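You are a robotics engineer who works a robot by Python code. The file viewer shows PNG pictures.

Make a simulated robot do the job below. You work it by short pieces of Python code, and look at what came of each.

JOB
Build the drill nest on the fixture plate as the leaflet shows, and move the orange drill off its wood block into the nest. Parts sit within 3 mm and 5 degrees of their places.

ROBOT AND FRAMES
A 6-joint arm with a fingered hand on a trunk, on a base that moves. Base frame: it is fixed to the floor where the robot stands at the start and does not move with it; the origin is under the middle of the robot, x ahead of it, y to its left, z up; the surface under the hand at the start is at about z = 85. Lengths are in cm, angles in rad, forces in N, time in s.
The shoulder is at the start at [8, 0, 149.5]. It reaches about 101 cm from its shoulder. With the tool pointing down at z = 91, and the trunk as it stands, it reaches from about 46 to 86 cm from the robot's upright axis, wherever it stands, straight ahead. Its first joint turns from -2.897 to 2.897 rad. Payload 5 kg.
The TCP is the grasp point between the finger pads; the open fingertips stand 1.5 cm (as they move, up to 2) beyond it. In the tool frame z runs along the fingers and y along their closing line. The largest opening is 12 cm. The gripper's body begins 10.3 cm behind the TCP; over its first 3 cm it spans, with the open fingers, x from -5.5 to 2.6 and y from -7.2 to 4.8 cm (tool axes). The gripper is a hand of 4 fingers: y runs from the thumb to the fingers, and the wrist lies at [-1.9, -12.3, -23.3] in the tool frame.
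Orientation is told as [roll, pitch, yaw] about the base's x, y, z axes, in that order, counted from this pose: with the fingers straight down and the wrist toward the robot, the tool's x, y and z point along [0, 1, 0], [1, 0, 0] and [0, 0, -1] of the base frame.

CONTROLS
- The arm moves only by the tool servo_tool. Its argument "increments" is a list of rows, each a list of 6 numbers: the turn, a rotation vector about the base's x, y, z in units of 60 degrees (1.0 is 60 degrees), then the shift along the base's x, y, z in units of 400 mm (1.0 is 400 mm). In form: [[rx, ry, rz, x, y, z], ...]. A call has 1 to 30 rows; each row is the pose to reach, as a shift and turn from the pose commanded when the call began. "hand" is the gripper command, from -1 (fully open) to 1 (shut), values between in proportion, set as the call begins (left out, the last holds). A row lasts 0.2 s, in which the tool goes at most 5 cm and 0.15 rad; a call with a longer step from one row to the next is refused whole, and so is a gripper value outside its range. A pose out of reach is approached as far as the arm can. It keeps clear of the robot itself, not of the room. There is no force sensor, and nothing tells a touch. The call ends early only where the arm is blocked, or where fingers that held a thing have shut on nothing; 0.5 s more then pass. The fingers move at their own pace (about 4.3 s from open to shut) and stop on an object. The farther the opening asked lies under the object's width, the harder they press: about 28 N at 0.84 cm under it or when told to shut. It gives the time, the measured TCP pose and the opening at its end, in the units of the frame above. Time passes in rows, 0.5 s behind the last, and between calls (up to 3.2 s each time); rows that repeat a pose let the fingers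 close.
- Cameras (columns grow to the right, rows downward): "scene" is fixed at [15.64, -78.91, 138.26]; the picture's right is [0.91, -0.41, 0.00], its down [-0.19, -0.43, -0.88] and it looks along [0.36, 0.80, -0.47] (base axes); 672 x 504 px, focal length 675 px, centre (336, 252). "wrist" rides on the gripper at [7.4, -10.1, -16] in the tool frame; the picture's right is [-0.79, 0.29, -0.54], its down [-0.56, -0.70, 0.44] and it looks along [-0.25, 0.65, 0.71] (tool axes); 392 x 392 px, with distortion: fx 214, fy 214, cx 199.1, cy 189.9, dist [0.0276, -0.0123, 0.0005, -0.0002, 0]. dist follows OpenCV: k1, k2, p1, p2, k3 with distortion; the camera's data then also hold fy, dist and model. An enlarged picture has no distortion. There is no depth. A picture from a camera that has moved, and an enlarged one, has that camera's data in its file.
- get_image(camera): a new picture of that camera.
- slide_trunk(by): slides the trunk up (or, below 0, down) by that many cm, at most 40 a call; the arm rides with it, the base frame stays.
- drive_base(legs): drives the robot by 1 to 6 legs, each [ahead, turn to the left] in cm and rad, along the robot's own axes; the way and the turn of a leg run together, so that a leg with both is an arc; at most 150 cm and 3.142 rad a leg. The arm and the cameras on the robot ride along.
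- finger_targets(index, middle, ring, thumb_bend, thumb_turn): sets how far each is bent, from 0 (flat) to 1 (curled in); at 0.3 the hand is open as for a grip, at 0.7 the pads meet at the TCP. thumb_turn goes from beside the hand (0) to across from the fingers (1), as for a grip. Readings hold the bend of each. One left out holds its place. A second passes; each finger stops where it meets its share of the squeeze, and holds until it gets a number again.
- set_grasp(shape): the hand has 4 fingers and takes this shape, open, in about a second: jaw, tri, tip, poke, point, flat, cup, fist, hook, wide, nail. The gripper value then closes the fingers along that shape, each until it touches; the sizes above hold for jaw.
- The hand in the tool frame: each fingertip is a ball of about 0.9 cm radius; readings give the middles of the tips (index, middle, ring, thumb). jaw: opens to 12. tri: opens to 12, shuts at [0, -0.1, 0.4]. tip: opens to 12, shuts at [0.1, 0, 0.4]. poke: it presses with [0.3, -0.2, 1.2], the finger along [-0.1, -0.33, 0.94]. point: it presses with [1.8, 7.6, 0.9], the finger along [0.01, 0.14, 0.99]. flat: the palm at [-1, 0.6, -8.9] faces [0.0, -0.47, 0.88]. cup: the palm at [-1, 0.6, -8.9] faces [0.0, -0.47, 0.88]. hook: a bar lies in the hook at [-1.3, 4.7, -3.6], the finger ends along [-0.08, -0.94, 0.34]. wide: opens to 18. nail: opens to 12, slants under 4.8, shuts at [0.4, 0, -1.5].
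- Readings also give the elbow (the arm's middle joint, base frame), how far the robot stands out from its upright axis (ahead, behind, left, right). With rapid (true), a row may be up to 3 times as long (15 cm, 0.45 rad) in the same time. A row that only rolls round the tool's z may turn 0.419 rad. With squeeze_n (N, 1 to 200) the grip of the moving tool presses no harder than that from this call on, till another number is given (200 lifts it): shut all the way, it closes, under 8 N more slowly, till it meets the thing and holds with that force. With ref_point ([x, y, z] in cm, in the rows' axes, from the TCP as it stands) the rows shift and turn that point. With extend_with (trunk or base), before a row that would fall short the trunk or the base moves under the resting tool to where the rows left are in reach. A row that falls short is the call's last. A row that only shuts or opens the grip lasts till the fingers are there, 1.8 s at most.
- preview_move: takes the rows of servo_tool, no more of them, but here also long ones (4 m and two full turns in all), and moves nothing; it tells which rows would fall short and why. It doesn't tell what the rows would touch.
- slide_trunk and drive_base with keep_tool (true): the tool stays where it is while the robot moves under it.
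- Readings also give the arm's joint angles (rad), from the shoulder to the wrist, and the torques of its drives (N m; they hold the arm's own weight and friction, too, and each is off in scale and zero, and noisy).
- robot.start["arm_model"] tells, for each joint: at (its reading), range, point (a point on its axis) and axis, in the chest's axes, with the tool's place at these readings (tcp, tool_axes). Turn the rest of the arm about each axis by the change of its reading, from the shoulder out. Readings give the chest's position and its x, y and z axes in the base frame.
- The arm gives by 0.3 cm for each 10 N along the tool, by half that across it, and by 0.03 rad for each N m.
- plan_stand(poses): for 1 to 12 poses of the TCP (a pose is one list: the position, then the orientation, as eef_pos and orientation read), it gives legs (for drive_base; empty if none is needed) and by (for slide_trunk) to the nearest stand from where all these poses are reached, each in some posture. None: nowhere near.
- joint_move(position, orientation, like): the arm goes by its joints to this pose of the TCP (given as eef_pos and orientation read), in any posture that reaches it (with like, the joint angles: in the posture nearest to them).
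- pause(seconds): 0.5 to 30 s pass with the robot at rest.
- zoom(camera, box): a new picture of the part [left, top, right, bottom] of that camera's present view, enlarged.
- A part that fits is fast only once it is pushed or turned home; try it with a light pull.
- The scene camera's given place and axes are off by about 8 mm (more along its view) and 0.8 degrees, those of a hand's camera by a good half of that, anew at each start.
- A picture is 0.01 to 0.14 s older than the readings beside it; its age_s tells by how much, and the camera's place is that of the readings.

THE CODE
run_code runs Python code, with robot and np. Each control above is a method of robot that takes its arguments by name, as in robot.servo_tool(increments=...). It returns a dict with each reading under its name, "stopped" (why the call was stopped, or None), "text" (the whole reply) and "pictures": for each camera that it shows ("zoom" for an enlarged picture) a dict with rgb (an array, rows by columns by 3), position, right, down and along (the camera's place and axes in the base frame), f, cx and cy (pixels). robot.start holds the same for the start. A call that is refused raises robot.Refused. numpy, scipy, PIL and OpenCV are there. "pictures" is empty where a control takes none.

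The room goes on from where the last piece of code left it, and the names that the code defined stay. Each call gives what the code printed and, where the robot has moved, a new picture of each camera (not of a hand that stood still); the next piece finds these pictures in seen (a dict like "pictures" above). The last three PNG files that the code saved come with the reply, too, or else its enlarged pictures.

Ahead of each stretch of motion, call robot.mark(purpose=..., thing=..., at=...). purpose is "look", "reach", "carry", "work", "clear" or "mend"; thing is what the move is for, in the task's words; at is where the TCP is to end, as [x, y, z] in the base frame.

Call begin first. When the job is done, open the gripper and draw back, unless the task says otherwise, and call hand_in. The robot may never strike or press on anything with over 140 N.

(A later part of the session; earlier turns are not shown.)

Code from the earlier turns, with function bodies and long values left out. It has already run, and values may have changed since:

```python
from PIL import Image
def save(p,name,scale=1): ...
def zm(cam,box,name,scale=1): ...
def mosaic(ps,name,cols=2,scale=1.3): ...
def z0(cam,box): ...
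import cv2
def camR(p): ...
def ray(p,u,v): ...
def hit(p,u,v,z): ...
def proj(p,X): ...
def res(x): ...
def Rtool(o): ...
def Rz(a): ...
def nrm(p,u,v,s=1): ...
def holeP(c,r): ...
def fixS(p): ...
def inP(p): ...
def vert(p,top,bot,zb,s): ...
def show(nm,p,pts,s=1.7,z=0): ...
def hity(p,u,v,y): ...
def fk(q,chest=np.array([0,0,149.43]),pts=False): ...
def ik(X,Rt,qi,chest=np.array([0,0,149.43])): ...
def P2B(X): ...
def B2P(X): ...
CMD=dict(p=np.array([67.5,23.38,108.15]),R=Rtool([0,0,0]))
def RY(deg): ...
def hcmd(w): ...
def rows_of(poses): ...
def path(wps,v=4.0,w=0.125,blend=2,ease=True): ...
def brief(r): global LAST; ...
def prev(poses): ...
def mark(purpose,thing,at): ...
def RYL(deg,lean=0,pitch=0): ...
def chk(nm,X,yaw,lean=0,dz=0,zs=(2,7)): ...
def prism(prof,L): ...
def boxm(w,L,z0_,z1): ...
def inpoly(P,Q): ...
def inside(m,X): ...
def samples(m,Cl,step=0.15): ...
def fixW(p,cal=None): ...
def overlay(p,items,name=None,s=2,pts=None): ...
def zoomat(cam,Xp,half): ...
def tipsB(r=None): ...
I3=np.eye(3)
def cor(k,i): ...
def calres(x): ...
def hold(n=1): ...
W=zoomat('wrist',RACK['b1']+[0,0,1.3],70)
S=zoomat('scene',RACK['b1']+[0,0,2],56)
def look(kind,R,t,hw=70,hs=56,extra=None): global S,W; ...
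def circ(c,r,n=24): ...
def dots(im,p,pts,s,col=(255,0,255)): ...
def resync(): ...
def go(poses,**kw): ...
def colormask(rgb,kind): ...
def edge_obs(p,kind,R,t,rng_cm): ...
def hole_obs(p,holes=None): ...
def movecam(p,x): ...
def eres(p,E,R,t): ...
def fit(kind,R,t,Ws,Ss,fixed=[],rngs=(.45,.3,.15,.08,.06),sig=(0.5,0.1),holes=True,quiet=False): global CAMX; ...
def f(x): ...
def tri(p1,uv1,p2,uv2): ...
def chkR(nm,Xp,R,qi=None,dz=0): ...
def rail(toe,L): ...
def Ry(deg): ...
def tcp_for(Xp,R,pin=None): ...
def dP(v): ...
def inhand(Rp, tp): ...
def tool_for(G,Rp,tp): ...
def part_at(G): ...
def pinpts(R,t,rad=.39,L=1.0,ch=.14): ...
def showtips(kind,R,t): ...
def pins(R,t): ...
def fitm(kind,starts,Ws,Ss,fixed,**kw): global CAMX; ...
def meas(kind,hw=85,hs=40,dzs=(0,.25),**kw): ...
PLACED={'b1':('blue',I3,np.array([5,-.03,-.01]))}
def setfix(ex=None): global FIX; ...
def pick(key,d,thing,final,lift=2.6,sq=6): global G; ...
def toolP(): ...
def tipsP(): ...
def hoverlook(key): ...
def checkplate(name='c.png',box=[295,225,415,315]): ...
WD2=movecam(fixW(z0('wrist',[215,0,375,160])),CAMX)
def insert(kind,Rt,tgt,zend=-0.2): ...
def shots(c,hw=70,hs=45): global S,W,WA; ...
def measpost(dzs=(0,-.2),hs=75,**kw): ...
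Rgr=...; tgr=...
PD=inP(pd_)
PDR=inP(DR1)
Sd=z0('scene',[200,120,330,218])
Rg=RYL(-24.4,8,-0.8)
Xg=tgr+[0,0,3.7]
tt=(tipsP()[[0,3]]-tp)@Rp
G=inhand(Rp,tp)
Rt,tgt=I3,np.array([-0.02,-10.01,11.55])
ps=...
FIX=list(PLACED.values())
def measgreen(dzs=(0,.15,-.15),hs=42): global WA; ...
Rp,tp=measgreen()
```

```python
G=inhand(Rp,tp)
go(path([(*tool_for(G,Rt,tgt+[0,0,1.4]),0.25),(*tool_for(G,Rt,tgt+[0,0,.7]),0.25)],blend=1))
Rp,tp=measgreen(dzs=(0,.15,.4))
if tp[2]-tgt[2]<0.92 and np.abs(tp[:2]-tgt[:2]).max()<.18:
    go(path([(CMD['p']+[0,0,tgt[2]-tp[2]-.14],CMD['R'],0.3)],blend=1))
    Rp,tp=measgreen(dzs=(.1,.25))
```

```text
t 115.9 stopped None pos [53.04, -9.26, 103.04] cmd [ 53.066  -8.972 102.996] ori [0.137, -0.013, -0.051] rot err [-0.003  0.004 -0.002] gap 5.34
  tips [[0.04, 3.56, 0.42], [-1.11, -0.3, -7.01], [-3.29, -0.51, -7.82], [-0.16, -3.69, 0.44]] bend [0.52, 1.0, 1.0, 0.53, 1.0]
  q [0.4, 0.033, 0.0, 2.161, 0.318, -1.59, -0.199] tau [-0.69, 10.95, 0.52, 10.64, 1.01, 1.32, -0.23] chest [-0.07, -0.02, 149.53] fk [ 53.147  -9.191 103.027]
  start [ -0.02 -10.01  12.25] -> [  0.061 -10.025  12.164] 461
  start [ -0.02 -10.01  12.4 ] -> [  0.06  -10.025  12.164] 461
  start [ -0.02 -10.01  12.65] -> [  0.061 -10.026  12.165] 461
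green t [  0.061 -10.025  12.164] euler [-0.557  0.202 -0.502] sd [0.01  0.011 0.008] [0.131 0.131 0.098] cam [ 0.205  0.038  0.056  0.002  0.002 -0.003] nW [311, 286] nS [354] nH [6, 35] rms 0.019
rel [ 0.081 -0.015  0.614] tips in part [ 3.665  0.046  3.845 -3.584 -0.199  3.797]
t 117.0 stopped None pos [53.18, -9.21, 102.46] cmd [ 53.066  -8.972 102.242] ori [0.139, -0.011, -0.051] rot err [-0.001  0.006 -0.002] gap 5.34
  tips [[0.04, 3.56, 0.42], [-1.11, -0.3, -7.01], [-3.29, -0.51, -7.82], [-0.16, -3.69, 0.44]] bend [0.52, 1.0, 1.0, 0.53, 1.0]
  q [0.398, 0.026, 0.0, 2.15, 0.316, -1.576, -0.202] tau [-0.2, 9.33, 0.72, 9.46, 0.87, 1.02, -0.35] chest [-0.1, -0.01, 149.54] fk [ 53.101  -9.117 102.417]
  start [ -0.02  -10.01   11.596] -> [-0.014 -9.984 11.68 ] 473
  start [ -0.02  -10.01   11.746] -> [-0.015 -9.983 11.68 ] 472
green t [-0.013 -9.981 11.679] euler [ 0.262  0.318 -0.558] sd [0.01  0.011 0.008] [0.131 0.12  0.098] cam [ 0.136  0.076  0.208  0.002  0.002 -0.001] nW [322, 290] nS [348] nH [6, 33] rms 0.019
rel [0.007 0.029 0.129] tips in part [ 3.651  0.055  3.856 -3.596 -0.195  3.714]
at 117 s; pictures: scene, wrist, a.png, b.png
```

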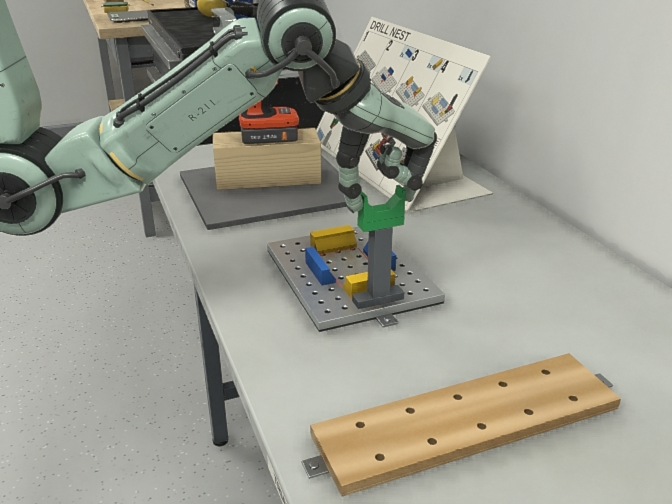

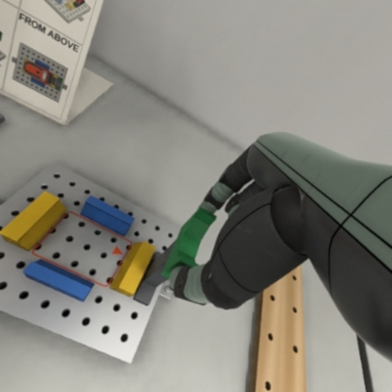

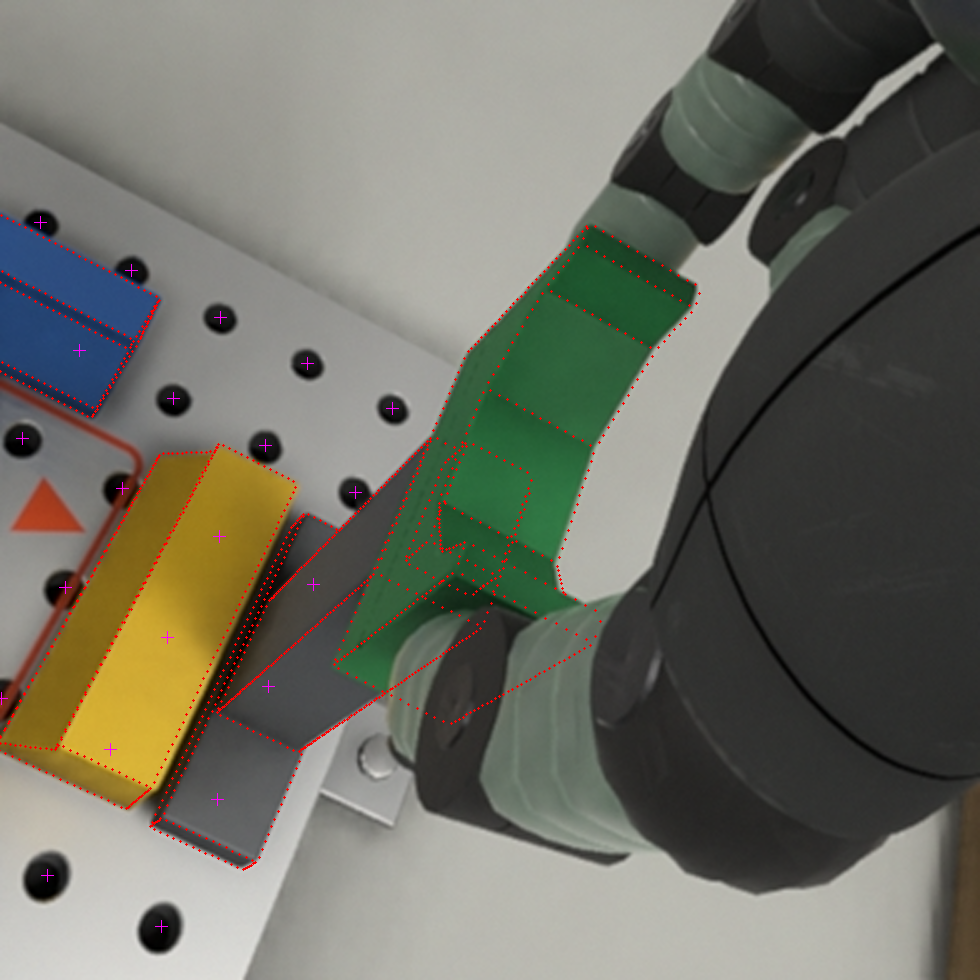

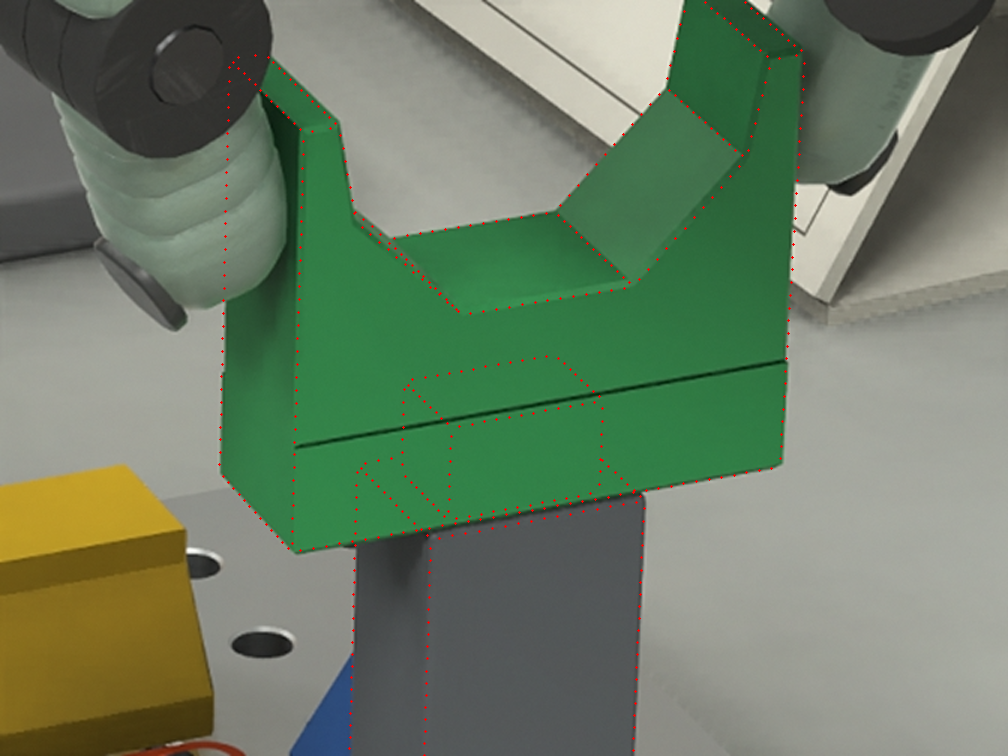

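```python
Sx=zoomat('scene',tgt+[0,-1,0.3],22); save(Sx,'a.png',1.5)
PLACED['green']=('green',Rp.copy(),tp.copy())
SD=inP(Sd)
b0,b1_=hit(SD,180/2,720/2,-.55),hit(SD,1249/2,655/2,-.55); print('block',b0,b1_,vert(SD,(146,293),(180,720),-.55,2))
zb=7.95
a,b=hit(SD,470/2,245/2,zb),hit(SD,990/2,218/2,zb); print('batt edge',a,b,np.degrees(np.arctan2(*(b-a)[1::-1])))
yd=np.radians(-12.4); ex=np.array([np.cos(yd),np.sin(yd),0]); ey=np.array([-ex[1],ex[0],0])
print('edge offset from block front',(a-b0)@ey,(b-b0)@ey)
def hitpl(p,uv,s_,P0,n):
    d=ray(p,uv[0]/s_,uv[1]/s_); return p['position']+d*((P0-p['position'])@n)/(d@n)
O=(b0+b1_)/2+4.25*ey; O[2]=zb; RD=Rz(yd); print('O',O)
print('view dir in drill frame',RD.T@ray(SD,360,100))
for nm,p,uv,s_,off in [('batt rear far',SD,(428,125),2,3.0),('batt front near',SD,(1009,205),2,-3.0),
  ('rear',PDR,(118,300),2,0),('chuck tip',PDR,(1218,282),2,0),('chuck top',PDR,(1040,159),2,0),('chuck bot',PDR,(1040,412),2,0),('clutch top',PDR,(860,141),2,0),('clutch bot',PDR,(860,441),2,0),
  ('body top',PDR,(450,122),2,0),('body bot',PDR,(280,496),2,0),('speed sw',PDR,(520,85),2,0),('ring0',PDR,(665,300),2,-2.6),('ring1',PDR,(777,300),2,-2.6),
  ('label tl',PDR,(361,290),2,-2.8),('label br',PDR,(634,390),2,-2.8),('stripe',PDR,(400,215),2,-2.5),('revsw',PDR,(577,500),2,-1.9),('trigger',PDR,(700,560),2,0),('handle mid rear',PDR,(385,760),2,0),('handle mid front',PDR,(630,760),2,0),
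  ('screw up',PDR,(503,577),2,-1.5),('screw low',PDR,(487,892),2,-1.5),('scr rear',PD,(396,520),1.7,-3.2),('scr front',PD,(586,511),1.7,-3.4)]:
    X=hitpl(p,uv,s_,O+off*ey,ey); print(nm,RD.T@(X-O),X)
Hl=cv2.getPerspectiveTransform(np.float32([[343,68],[838,482],[132,492],[617,859]]),np.float32([[7.5,10],[7.5,-10],[-7.5,10],[-7.5,-10]]))
for nm,uv in dict(rearA=(335,266),rearB=(262,400),bodyA=(470,350),bodyB=(385,515),ringA=(555,432),ringB=(478,580),chucktip=(745,690),chuckA=(715,582),chuckB=(660,700),footA=(560,420),footB=(470,600),battA=(410,288),battB=(310,478),battC=(668,495),battD=(568,672)).items():
    q=Hl@[*uv,1]; print(nm,q[:2]/q[2])
save(WD2,'b.png',3)
```

```text
block [-11.987  37.116  -0.55 ] [ 7.487 32.676 -0.55 ] (array([-11.987,  37.116,  -0.55 ]), array([-11.891,  37.098,   7.771]))
batt edge [-5.953 36.911  7.95 ] [ 3.301 34.796  7.95 ] -12.86976365697376
edge offset from block front 1.0948003148900627 1.0169747554007238
O [-1.337 39.047  7.95 ]
view dir in drill frame [ 0.055  0.942 -0.331]
batt rear far [-4.557  3.     0.255] [-5.144 42.956  8.205]
batt front near [ 5.816 -3.     0.174] [ 3.698 34.868  8.124]
rear [-7.476  0.    16.806] [-8.639 40.652 24.756]
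chuck tip [11.794  0.    16.451] [10.182 36.514 24.401]
chuck top [ 8.657  0.    18.668] [ 7.118 37.188 26.618]
chuck bot [ 8.57   0.    14.294] [ 7.033 37.207 22.244]
clutch top [ 5.504  0.    19.072] [ 4.038 37.865 27.022]
clutch bot [ 5.337  0.    13.905] [ 3.875 37.901 21.855]
body top [-1.579  0.    19.611] [-2.879 39.386 27.561]
body bot [-4.941  0.    13.335] [-6.163 40.108 21.285]
speed sw [-0.343  0.    20.19 ] [-1.672 39.12  28.14 ]
ring0 [ 1.808 -2.6   17.037] [-0.13  36.119 24.987]
ring1 [ 3.733 -2.6   16.97 ] [ 1.75  35.706 24.92 ]
label tl [-3.363 -2.8   17.426] [-5.223 37.034 25.376]
label br [ 1.191 -2.8   15.581] [-0.775 36.056 23.531]
stripe [-2.615 -2.5   18.584] [-4.428 37.167 26.534]
revsw [ 0.164 -1.9   13.521] [-1.585 37.156 21.471]
trigger [ 2.402  0.    11.912] [ 1.009 38.531 19.862]
handle mid rear [-3.411  0.     8.56 ] [-4.669 39.779 16.51 ]
handle mid front [0.982 0.    8.362] [-0.379 38.836 16.312]
screw up [-1.18  -1.5   12.132] [-2.812 37.835 20.082]
screw low [-1.787 -1.5    6.503] [-3.405 37.966 14.453]
scr rear [-3.014 -3.2    3.735] [-4.968 36.569 11.685]
scr front [ 4.044 -3.4    3.775] [ 1.882 34.858 11.725]
rearA [2.517 7.527]
rearB [-2.393  7.661]
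bodyA [3.156 2.587]
bodyB [-2.893  2.513]
ringA [ 2.823 -1.052]
ringB [-2.689 -1.167]
chucktip [  0.031 -10.865]
chuckA [ 2.285 -8.108]
chuckB [-2.079 -8.501]
footA [ 3.235 -1.008]
footB [-3.4   -1.252]
battA [3.489 5.155]
battB [-3.462  5.193]
battC [ 3.565 -5.292]
battD [-3.285 -5.295]
at 117 s; pictures: a.png, b.png
```

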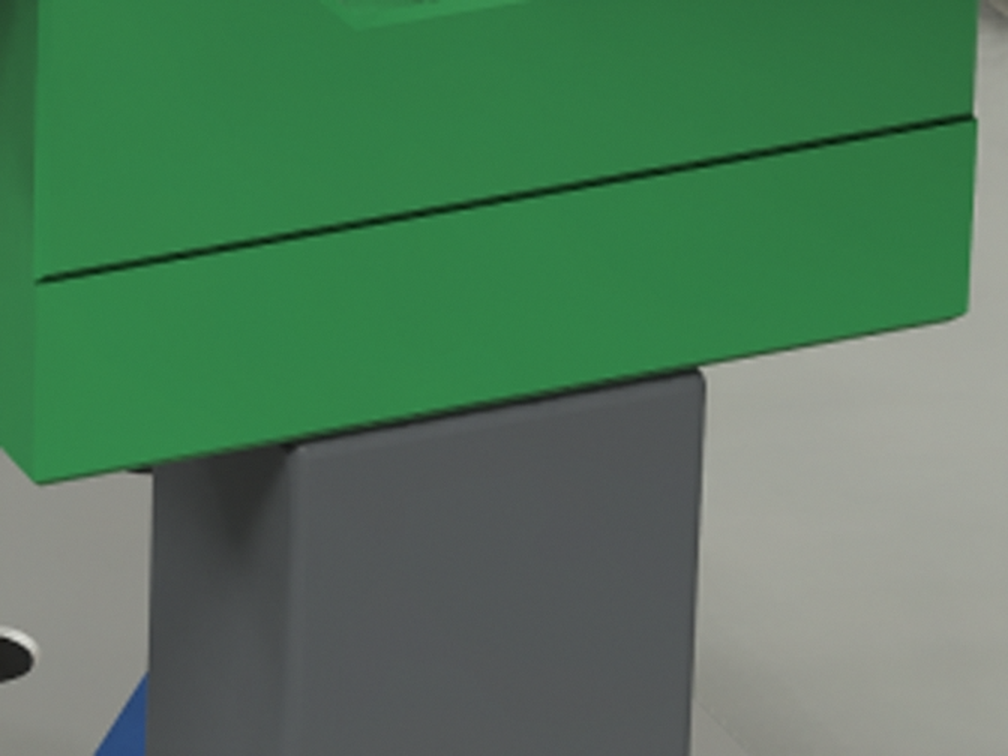

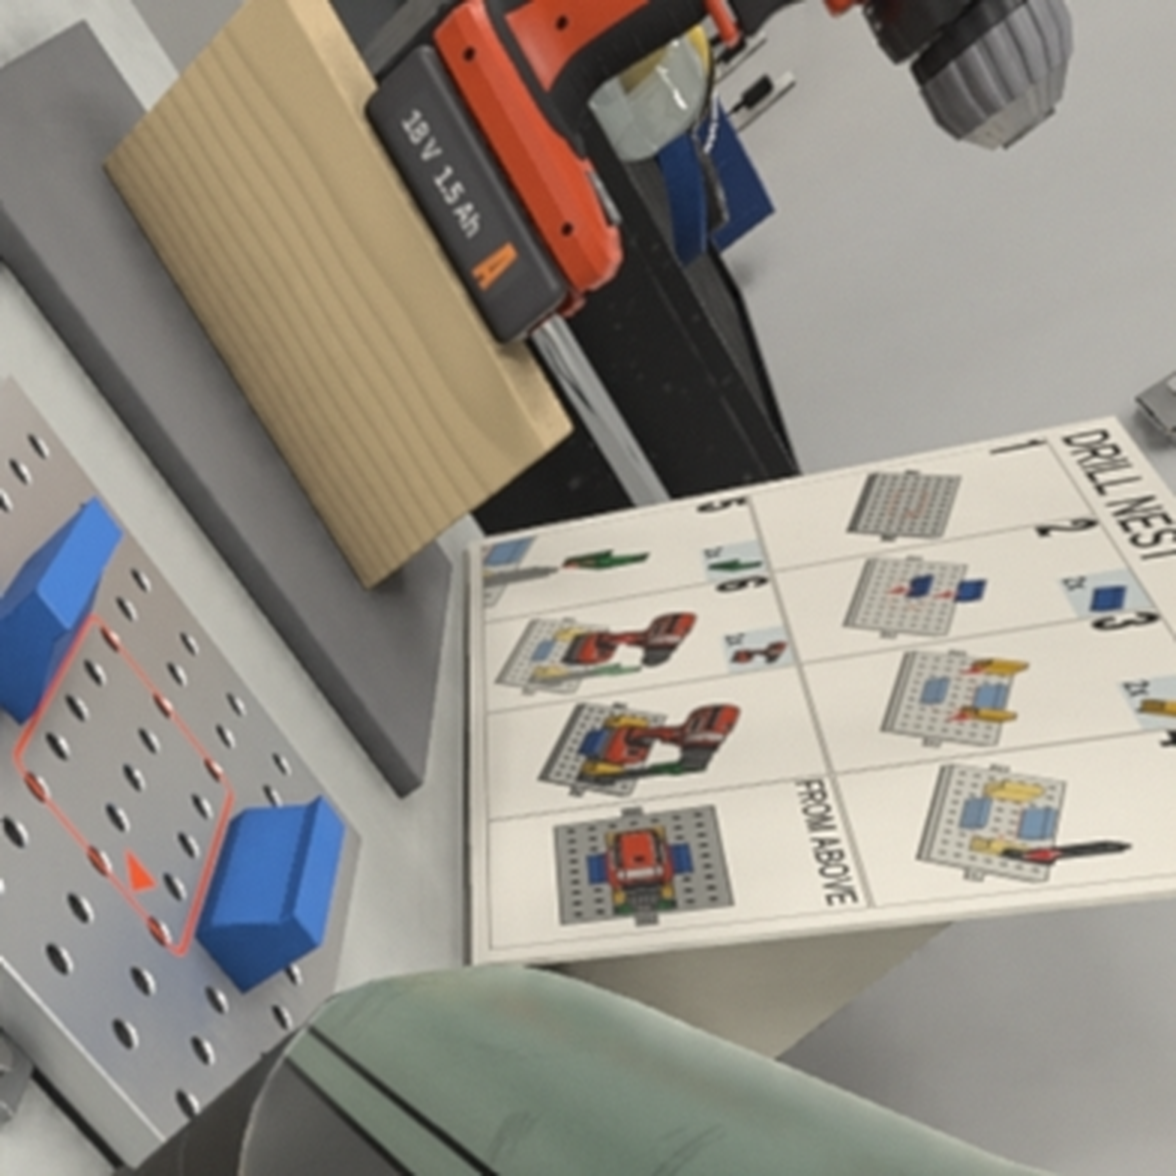

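```python
mark('clear','green cradle',CMD['p']+[0,0,3.5])
go(hold(1),hand=hcmd(7.6))
yd=np.radians(-12.8); RD=Rz(yd); OD=np.array([-0.72,38.9,7.95]); ex,ey=RD[:,0],RD[:,1]
Rg=RYL(77.2); Xg=OD+RD@[-0.6,0,15.35]; pg_=tcp_for(Xg,Rg,np.array([0,0,.42]))
mark('reach','orange drill',pg_)
ps=path([(CMD['p']+[0,0,3.2],CMD['R'],1.3),(pg_+[-.5,-15,7.8],RYL(66),4.2),(pg_+[0,0,7.4],Rg,3.5)],blend=2.5); prev(ps)
go(ps,hand=hcmd(11))
brief(robot.set_grasp(shape='jaw'))
checkplate(box=[280,185,450,313]);
Sx=z0('scene',[195,0,365,128]); save(Sx,'b.png',1.7)
```

```text
t 118.4 stopped None pos [53.12, -9.21, 102.25] cmd [ 53.066  -8.972 102.242] ori [0.137, -0.015, -0.051] rot err [-0.003  0.002 -0.002] gap 7.52
  tips [[0.01, 4.67, 0.53], [-1.11, -0.51, -5.68], [-3.28, -0.75, -6.67], [0.03, -4.75, 0.35]] bend [0.45, 0.94, 0.96, 0.44, 1.0]
  q [0.398, 0.023, 0.0, 2.149, 0.318, -1.569, -0.204] tau [-0.53, 10.9, 0.99, 10.9, 0.99, 1.15, -0.26] chest [-0.07, -0.02, 149.53] fk [ 53.129  -9.074 102.321]
19 every row is in reach
fingertips at the last pose, as now bent (base frame): [[55.5, 44.3, 117.3], [55.2, 39.1, 123.5], [57.2, 38.2, 124.5], [53.0, 35.2, 117.4]]
t 122.7 stopped None pos [54.18, 40.02, 118.1] cmd [ 54.194  40.038 117.784] ori [0.005, 0.0, 1.297] rot err [ 0.001  0.005 -0.002] gap 11.08
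  tips [[0.06, 6.44, 0.45], [-1.11, -0.58, -5.58], [-3.3, -0.78, -6.61], [0.03, -6.58, 0.28]] bend [0.32, 0.93, 0.95, 0.34, 0.98]
  q [-0.552, 0.623, 0.0, 1.784, 0.443, -1.871, -0.492] tau [-0.33, 23.75, 0.49, 8.95, 1.1, 1.12, -0.15] chest [-0.07, 0.02, 149.53] fk [ 54.153  39.947 118.077]
t 123.6 stopped None pos [54.22, 40.02, 118.13] cmd [ 54.194  40.038 117.784] ori [0.005, -0.002, 1.296] rot err [ 0.003  0.004 -0.003] gap 11.77
  tips [[0.69, 6.79, 0.41], [-1.38, 6.4, 0.37], [-3.63, 6.42, 0.19], [-0.08, -7.03, 0.2]] bend [0.3, 0.34, 0.33, 0.3, 0.97]
  q [-0.552, 0.623, 0.0, 1.784, 0.445, -1.871, -0.492] tau [-0.75, 23.18, 0.74, 9.71, 1.06, 1.19, -0.26] chest [-0.06, 0.01, 149.53] fk [ 54.118  39.976 118.09 ]
at 124 s; pictures: scene, wrist, c.png, b.png
```

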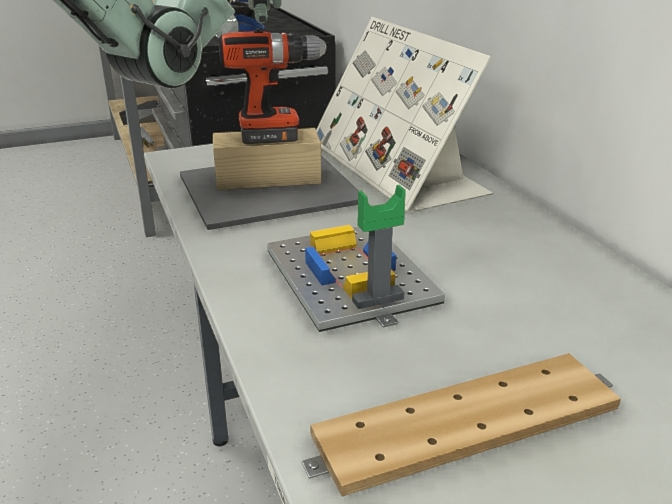

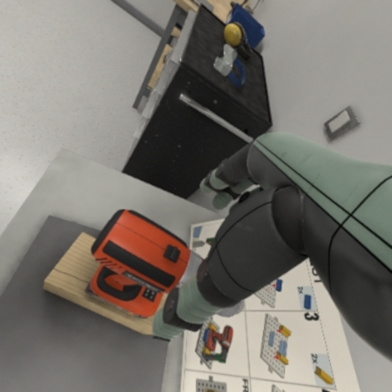

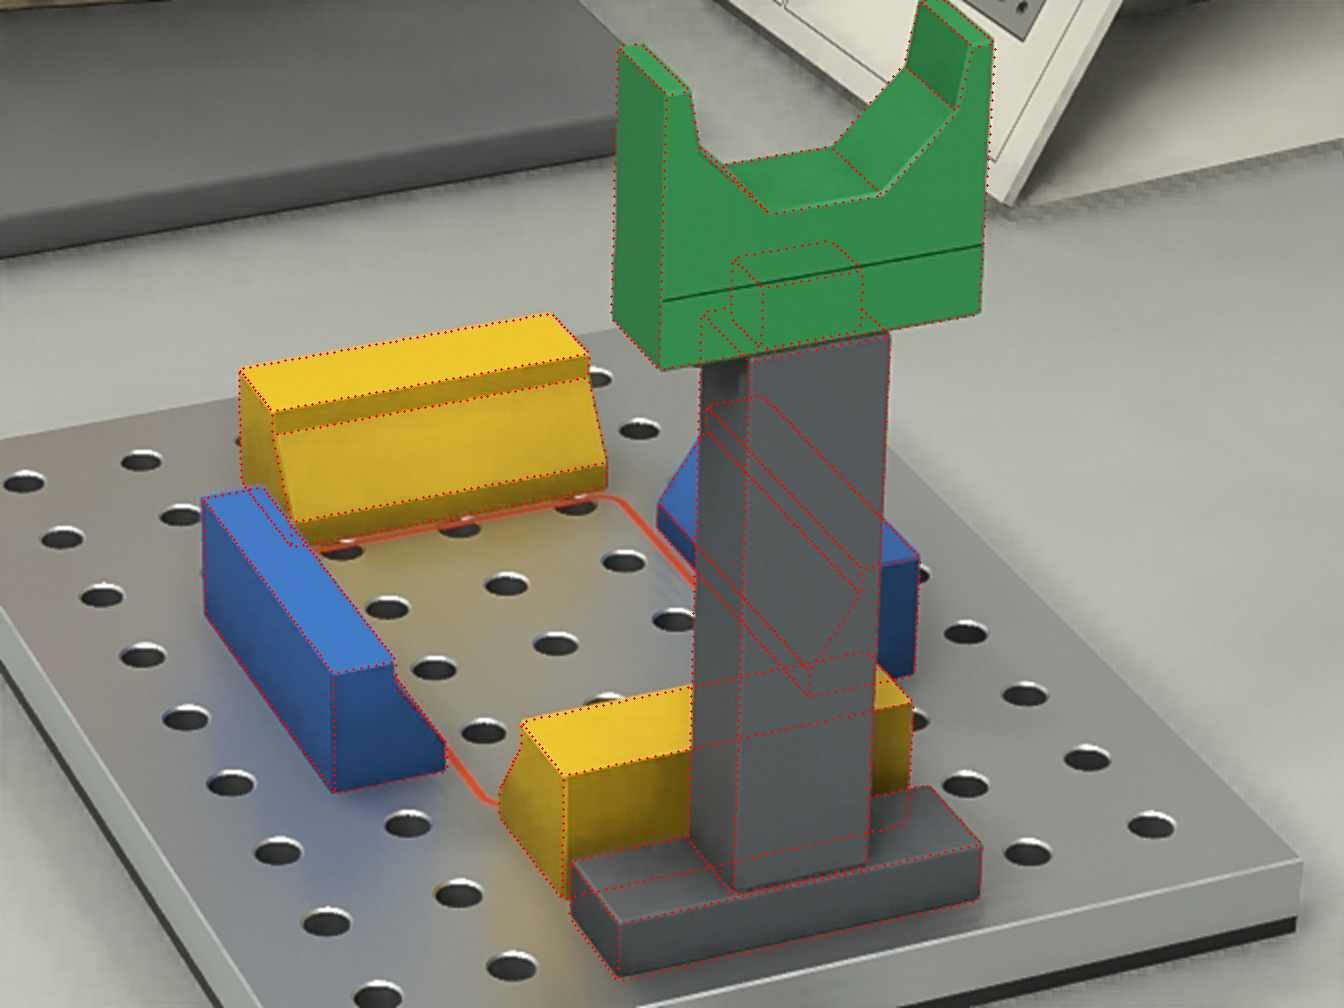

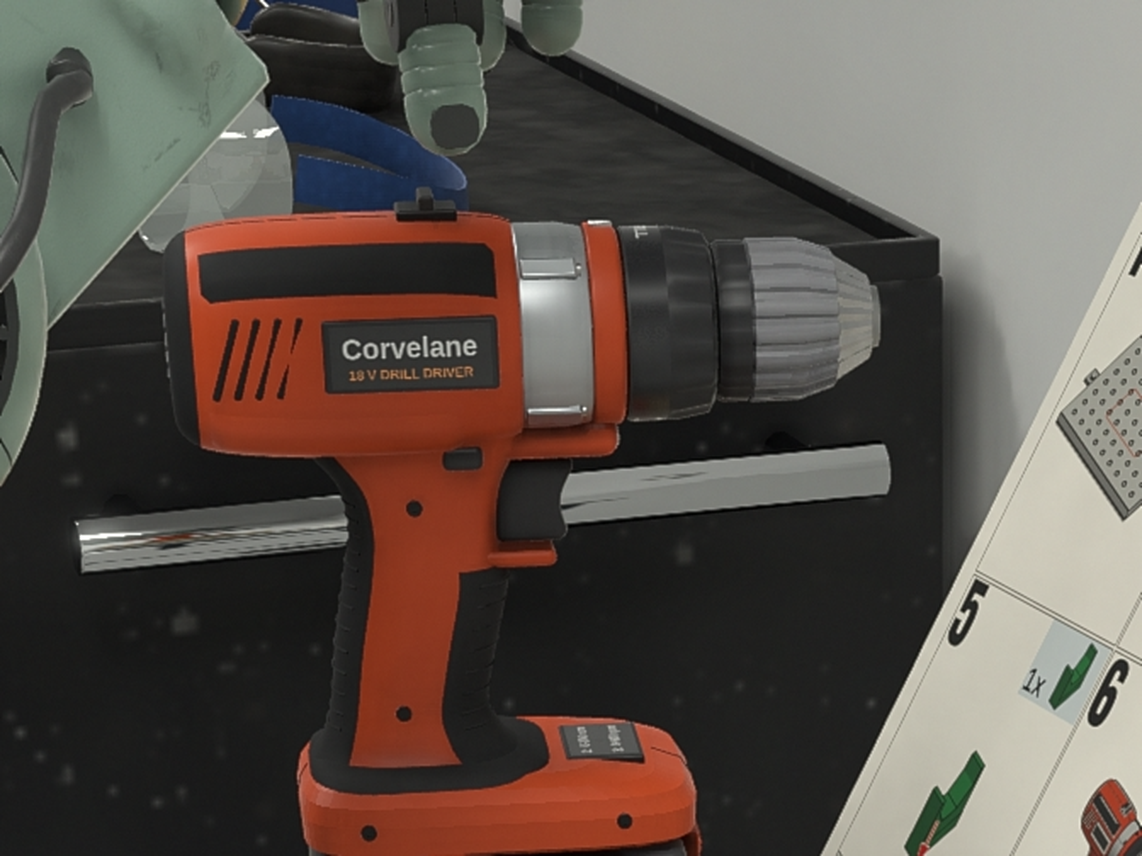

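```python
SDa=inP(Sx)
W=z0('wrist',[70,190,220,340]); CAMX=np.zeros(6); WDa=fixW(W)
def ringx(x,r,zc=16.5,n=40): return [np.array([x,r*np.cos(a),zc+r*np.sin(a)]) for a in np.linspace(0,2*np.pi,n,endpoint=False)]
def seg(a,b,n=25): return list(np.linspace(np.array(a,float),np.array(b,float),n))
def rect(z,hx=5.2,hy=3.4): return seg((-hx,-hy,z),(hx,-hy,z),40)+seg((hx,-hy,z),(hx,hy,z))+seg((hx,hy,z),(-hx,hy,z),40)+seg((-hx,hy,z),(-hx,-hy,z))
DM=np.array(ringx(1.2,2.8)+ringx(-7.4,2.8)+ringx(4.3,2.6)+ringx(8,2.2)+ringx(11.1,.8)+seg((-7,0,19.5),(1,0,19.5))+rect(0))
def ovd(p,R,t,name,s_,extra=None):
    im=dots(overlay(p,[],None,s_,extra),p,DM@R.T+t,s_,(0,255,255)); Image.fromarray(im).save(name)
ovd(WDa,RD,OD,'a.png',3,[b0,b0+[0,0,8.4],b0+[0,0,8.4]+8.5*ey]); save(W,'b.png',3)
ovd(SDa,RD,OD,'c.png',2,tipsP())
print((tipsP()-OD)@RD,(B2P(tipsB())-OD)@RD)
```

```text
[[-1.123  6.709 22.941]
 [ 0.947  6.314 22.971]
 [ 3.198  6.329 23.14 ]
 [-0.384 -7.113 23.142]] [[-1.244  6.783 23.123]
 [ 0.825  6.387 23.152]
 [ 3.076  6.401 23.321]
 [-0.51  -7.04  23.301]]
at 124 s; pictures: a.png, b.png, c.png
```

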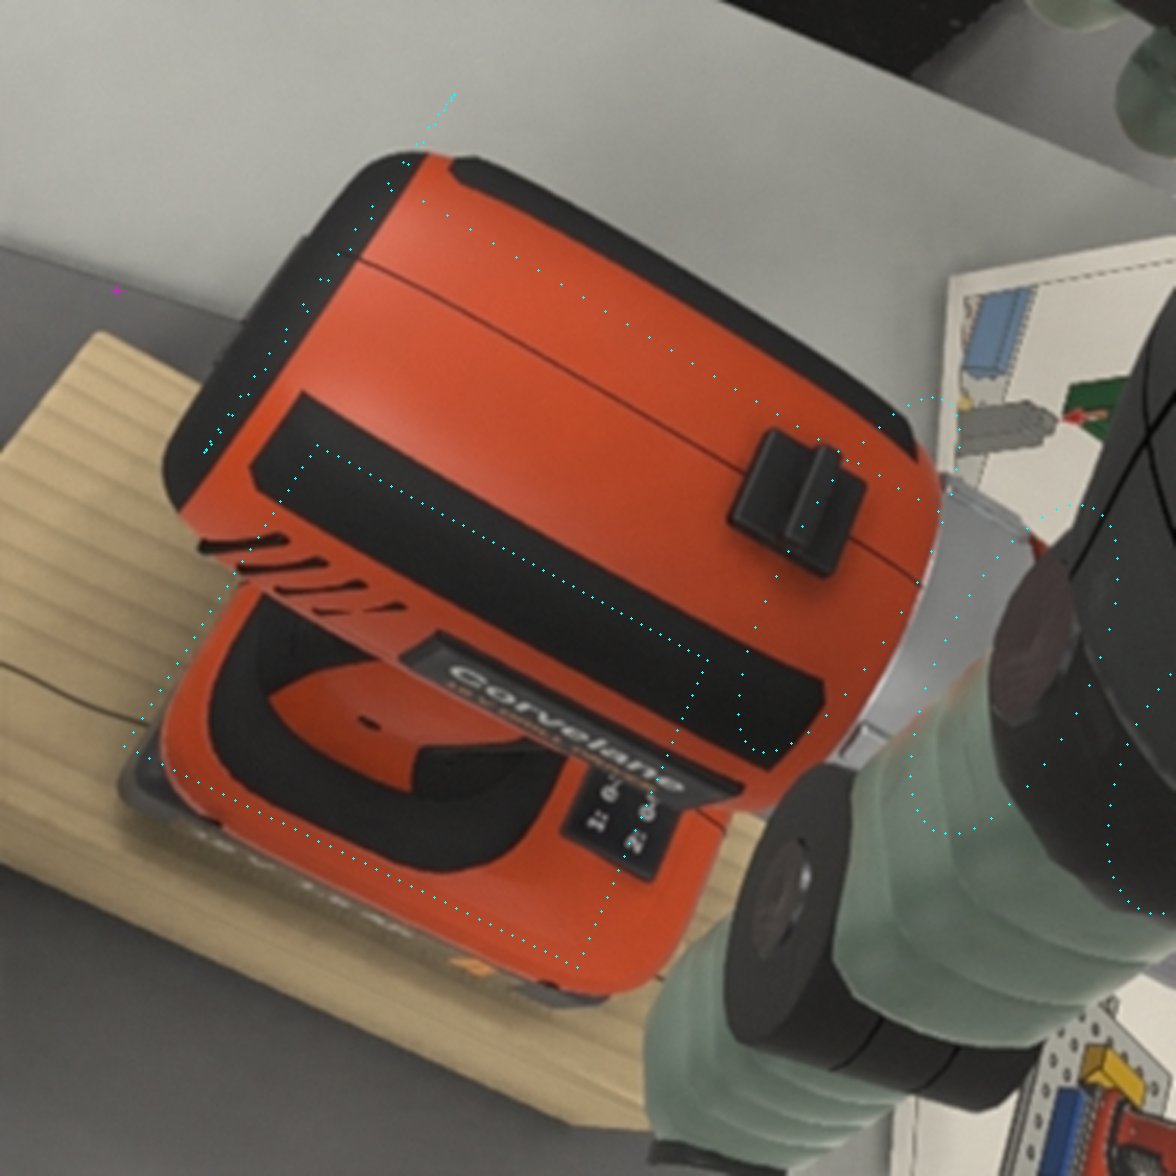

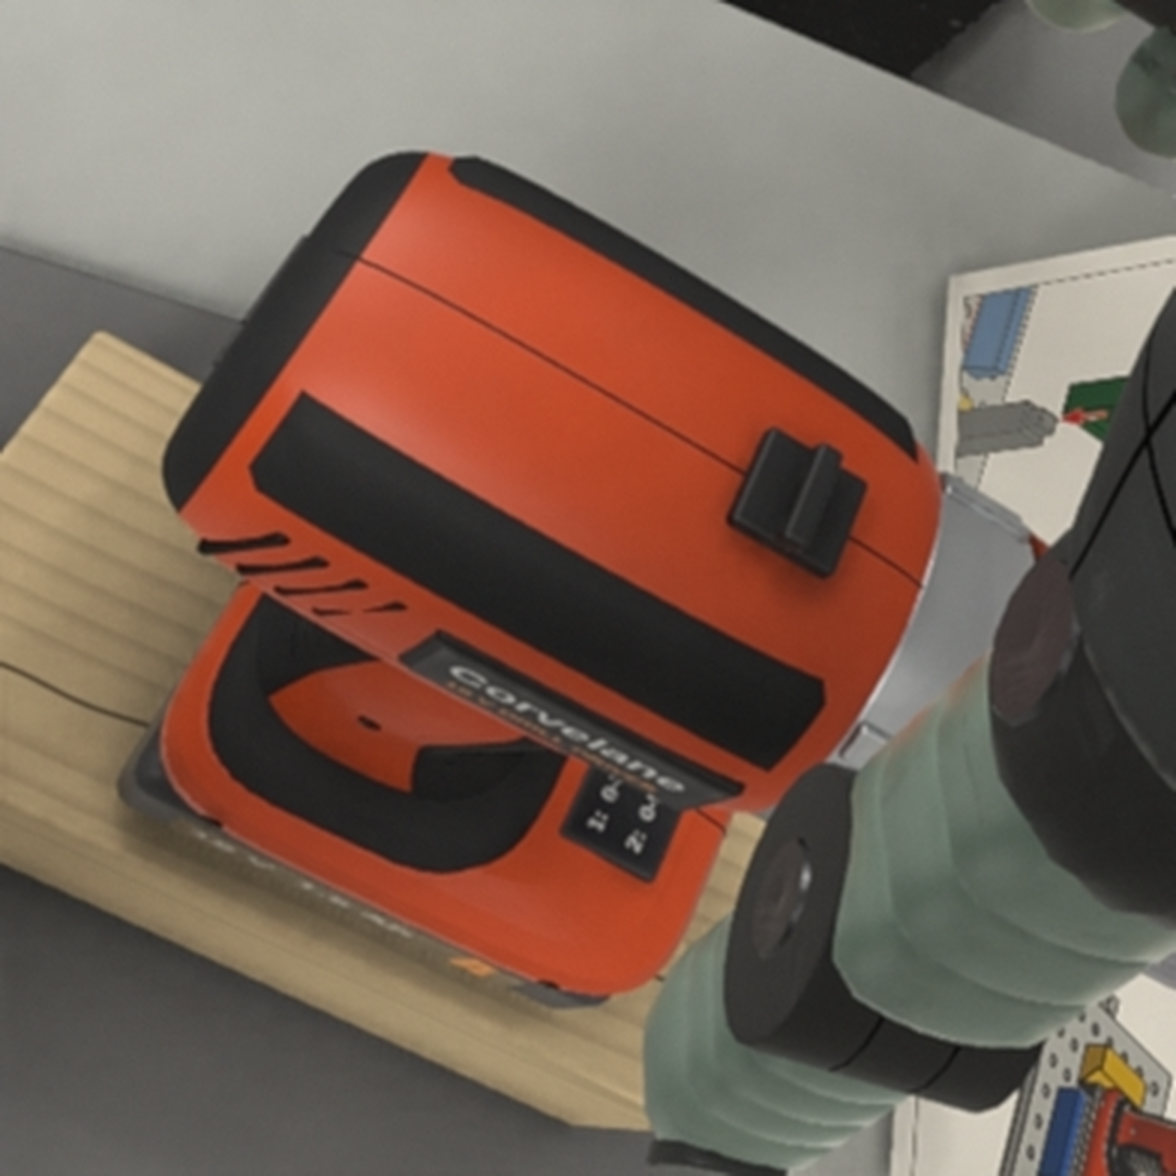

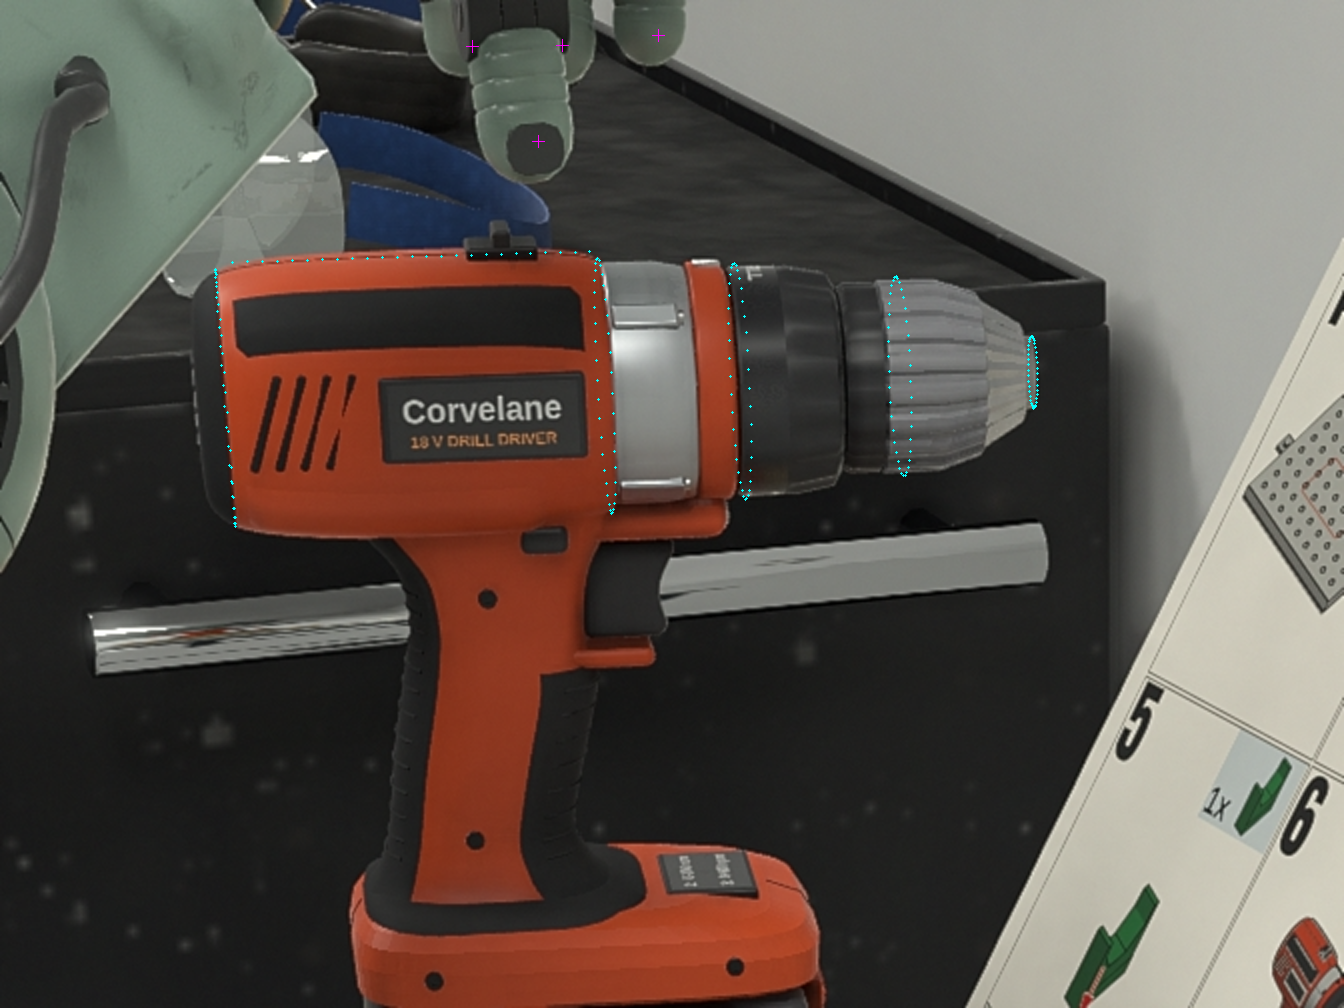

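```python
FE={'stripe_tl':(PDR,2,(170,187),(301,391)),'label_tl':(PDR,2,(361,290),(437,632)),'label_tr':(PDR,2,(630,280),(745,785)),'stripe_br':(PDR,2,(630,251),(768,772)),
'sw_r':(PDR,2,(476,121),(730,520)),'sw_f':(PDR,2,(570,119),(828,575)),'seam_r':(PDR,2,(150,149),(357,258)),'seam_f':(PDR,2,(650,135),(922,585)),'screw_low':(PDR,2,(487,892),(369,722)),
'A':(PD,1.7,(568,577),(473,965)),'scr_r':(PD,1.7,(396,520),(213,822)),'scr_f':(PD,1.7,(586,511),(547,985)),'plate_nf':(SDa,2,(757,894),(653,880)),'plate_nr':(SDa,2,(669,892),(562,835)),'blockcorner':(PD,1.7,(216,563),(100,332))}
FP={}
for k,(p,s_,a,b) in FE.items():
    X,e=tri(p,np.array(a)/s_,WDa,np.array(b)/3); FP[k]=X; print(k,X,round(e,2),RD.T@(X-OD))
```

```text
stripe_tl [-8.143 37.859 27.146] 0.09 [-7.008 -2.66  19.196]
label_tl [-5.447 36.045 25.594] 0.04 [-3.977 -3.831 17.644]
label_tr [-1.019 35.166 25.577] 0.02 [ 0.536 -3.707 17.627]
stripe_br [-0.948 35.288 26.034] 0.01 [ 0.578 -3.573 18.084]
sw_r [-2.884 37.597 27.898] 0.02 [-1.822 -1.75  19.948]
sw_f [-1.366 37.301 27.855] 0.09 [-0.275 -1.703 19.905]
seam_r [-8.097 39.467 27.471] 0.06 [-7.319 -1.082 19.521]
seam_f [ 0.177 37.666 27.429] 0.02 [ 1.148 -1.004 19.479]
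screw_low [-3.635 36.89  14.79 ] 0.1 [-2.397 -2.606  6.84 ]
A [ 0.855 34.017  9.565] 0.06 [ 2.618 -4.413  1.615]
scr_r [-5.207 35.259 12.129] 0.18 [-3.569 -4.544  4.179]
scr_f [ 1.553 33.697 12.128] 0.07 [ 3.369 -4.571  4.178]
plate_nf [ 2.78  35.608 13.155] 0.11 [ 4.143 -2.435  5.205]
plate_nr [ 0.745 36.014 13.317] 0.11 [ 2.068 -2.49   5.367]
blockcorner [-10.195  44.321   8.217] 0.23 [-10.441   3.187   0.267]
at 124 s; pictures: none, as the robot has not moved
```

```python
OD=OD+RD@[-.05,-1.05,0]; OD[2]=8.33; yd=np.radians(-12.6); RD=Rz(yd); ex,ey=RD[:,0],RD[:,1]
FD={k:RD.T@(X-OD) for k,X in FP.items()}
DM=np.array(ringx(1.2,2.75,16.35)+ringx(-7.3,2.8,16.35)+ringx(4.3,2.58,16.35)+ringx(8,2.18,16.35)+ringx(11.1,.8,16.35)+seg((-7.27,0,19.15),(1.2,0,19.1))+rect(0,5.15,3.35))
Rg=RYL(77.4,0,-0.6); d=RD@[-.03,-.92,0]
mark('reach','orange drill',CMD['p']+dP(d)+[0,0,-7.45])
go(path([(CMD['p']+dP(d)+[0,0,-2.5],Rg,1.4),(CMD['p']+dP(d)+[0,0,-7.45],Rg,1.4)],blend=2),hand=hcmd(8.2))
W=z0('wrist',[90,150,260,320]); S=z0('scene',[195,0,365,128]); CAMX=np.zeros(6)
ovd(fixW(W),RD,OD,'a.png',3,tipsP()); ovd(inP(S),RD,OD,'b.png',2,tipsP())
print((tipsP()-OD)@RD,(B2P(tipsB())-OD)@RD)
```

```text
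t 125.7 stopped None pos [54.15, 38.96, 110.38] cmd [ 53.921  39.159 110.334] ori [0.003, -0.009, 1.304] rot err [-0.001  0.003  0.002] gap 7.9
  tips [[0.81, 4.57, 0.51], [-1.39, 4.81, 0.37], [-3.57, 5.05, -0.05], [0.01, -4.65, 0.45]] bend [0.45, 0.44, 0.43, 0.43, 0.99]
  q [-0.532, 0.496, 0.0, 1.738, 0.447, -1.717, -0.586] tau [-0.91, 21.02, 0.58, 10.65, 1.16, 0.98, -0.28] chest [-0.06, 0.02, 149.53] fk [ 54.085  38.953 110.275]
[[-1.094  4.637 14.861]
 [ 1.105  4.884 14.997]
 [ 3.285  5.128 15.414]
 [-0.26  -4.58  14.836]] [[-1.122  4.574 14.919]
 [ 1.078  4.817 15.055]
 [ 3.258  5.057 15.471]
 [-0.305 -4.644 14.894]]
at 126 s; pictures: scene, wrist, a.png, b.png
```

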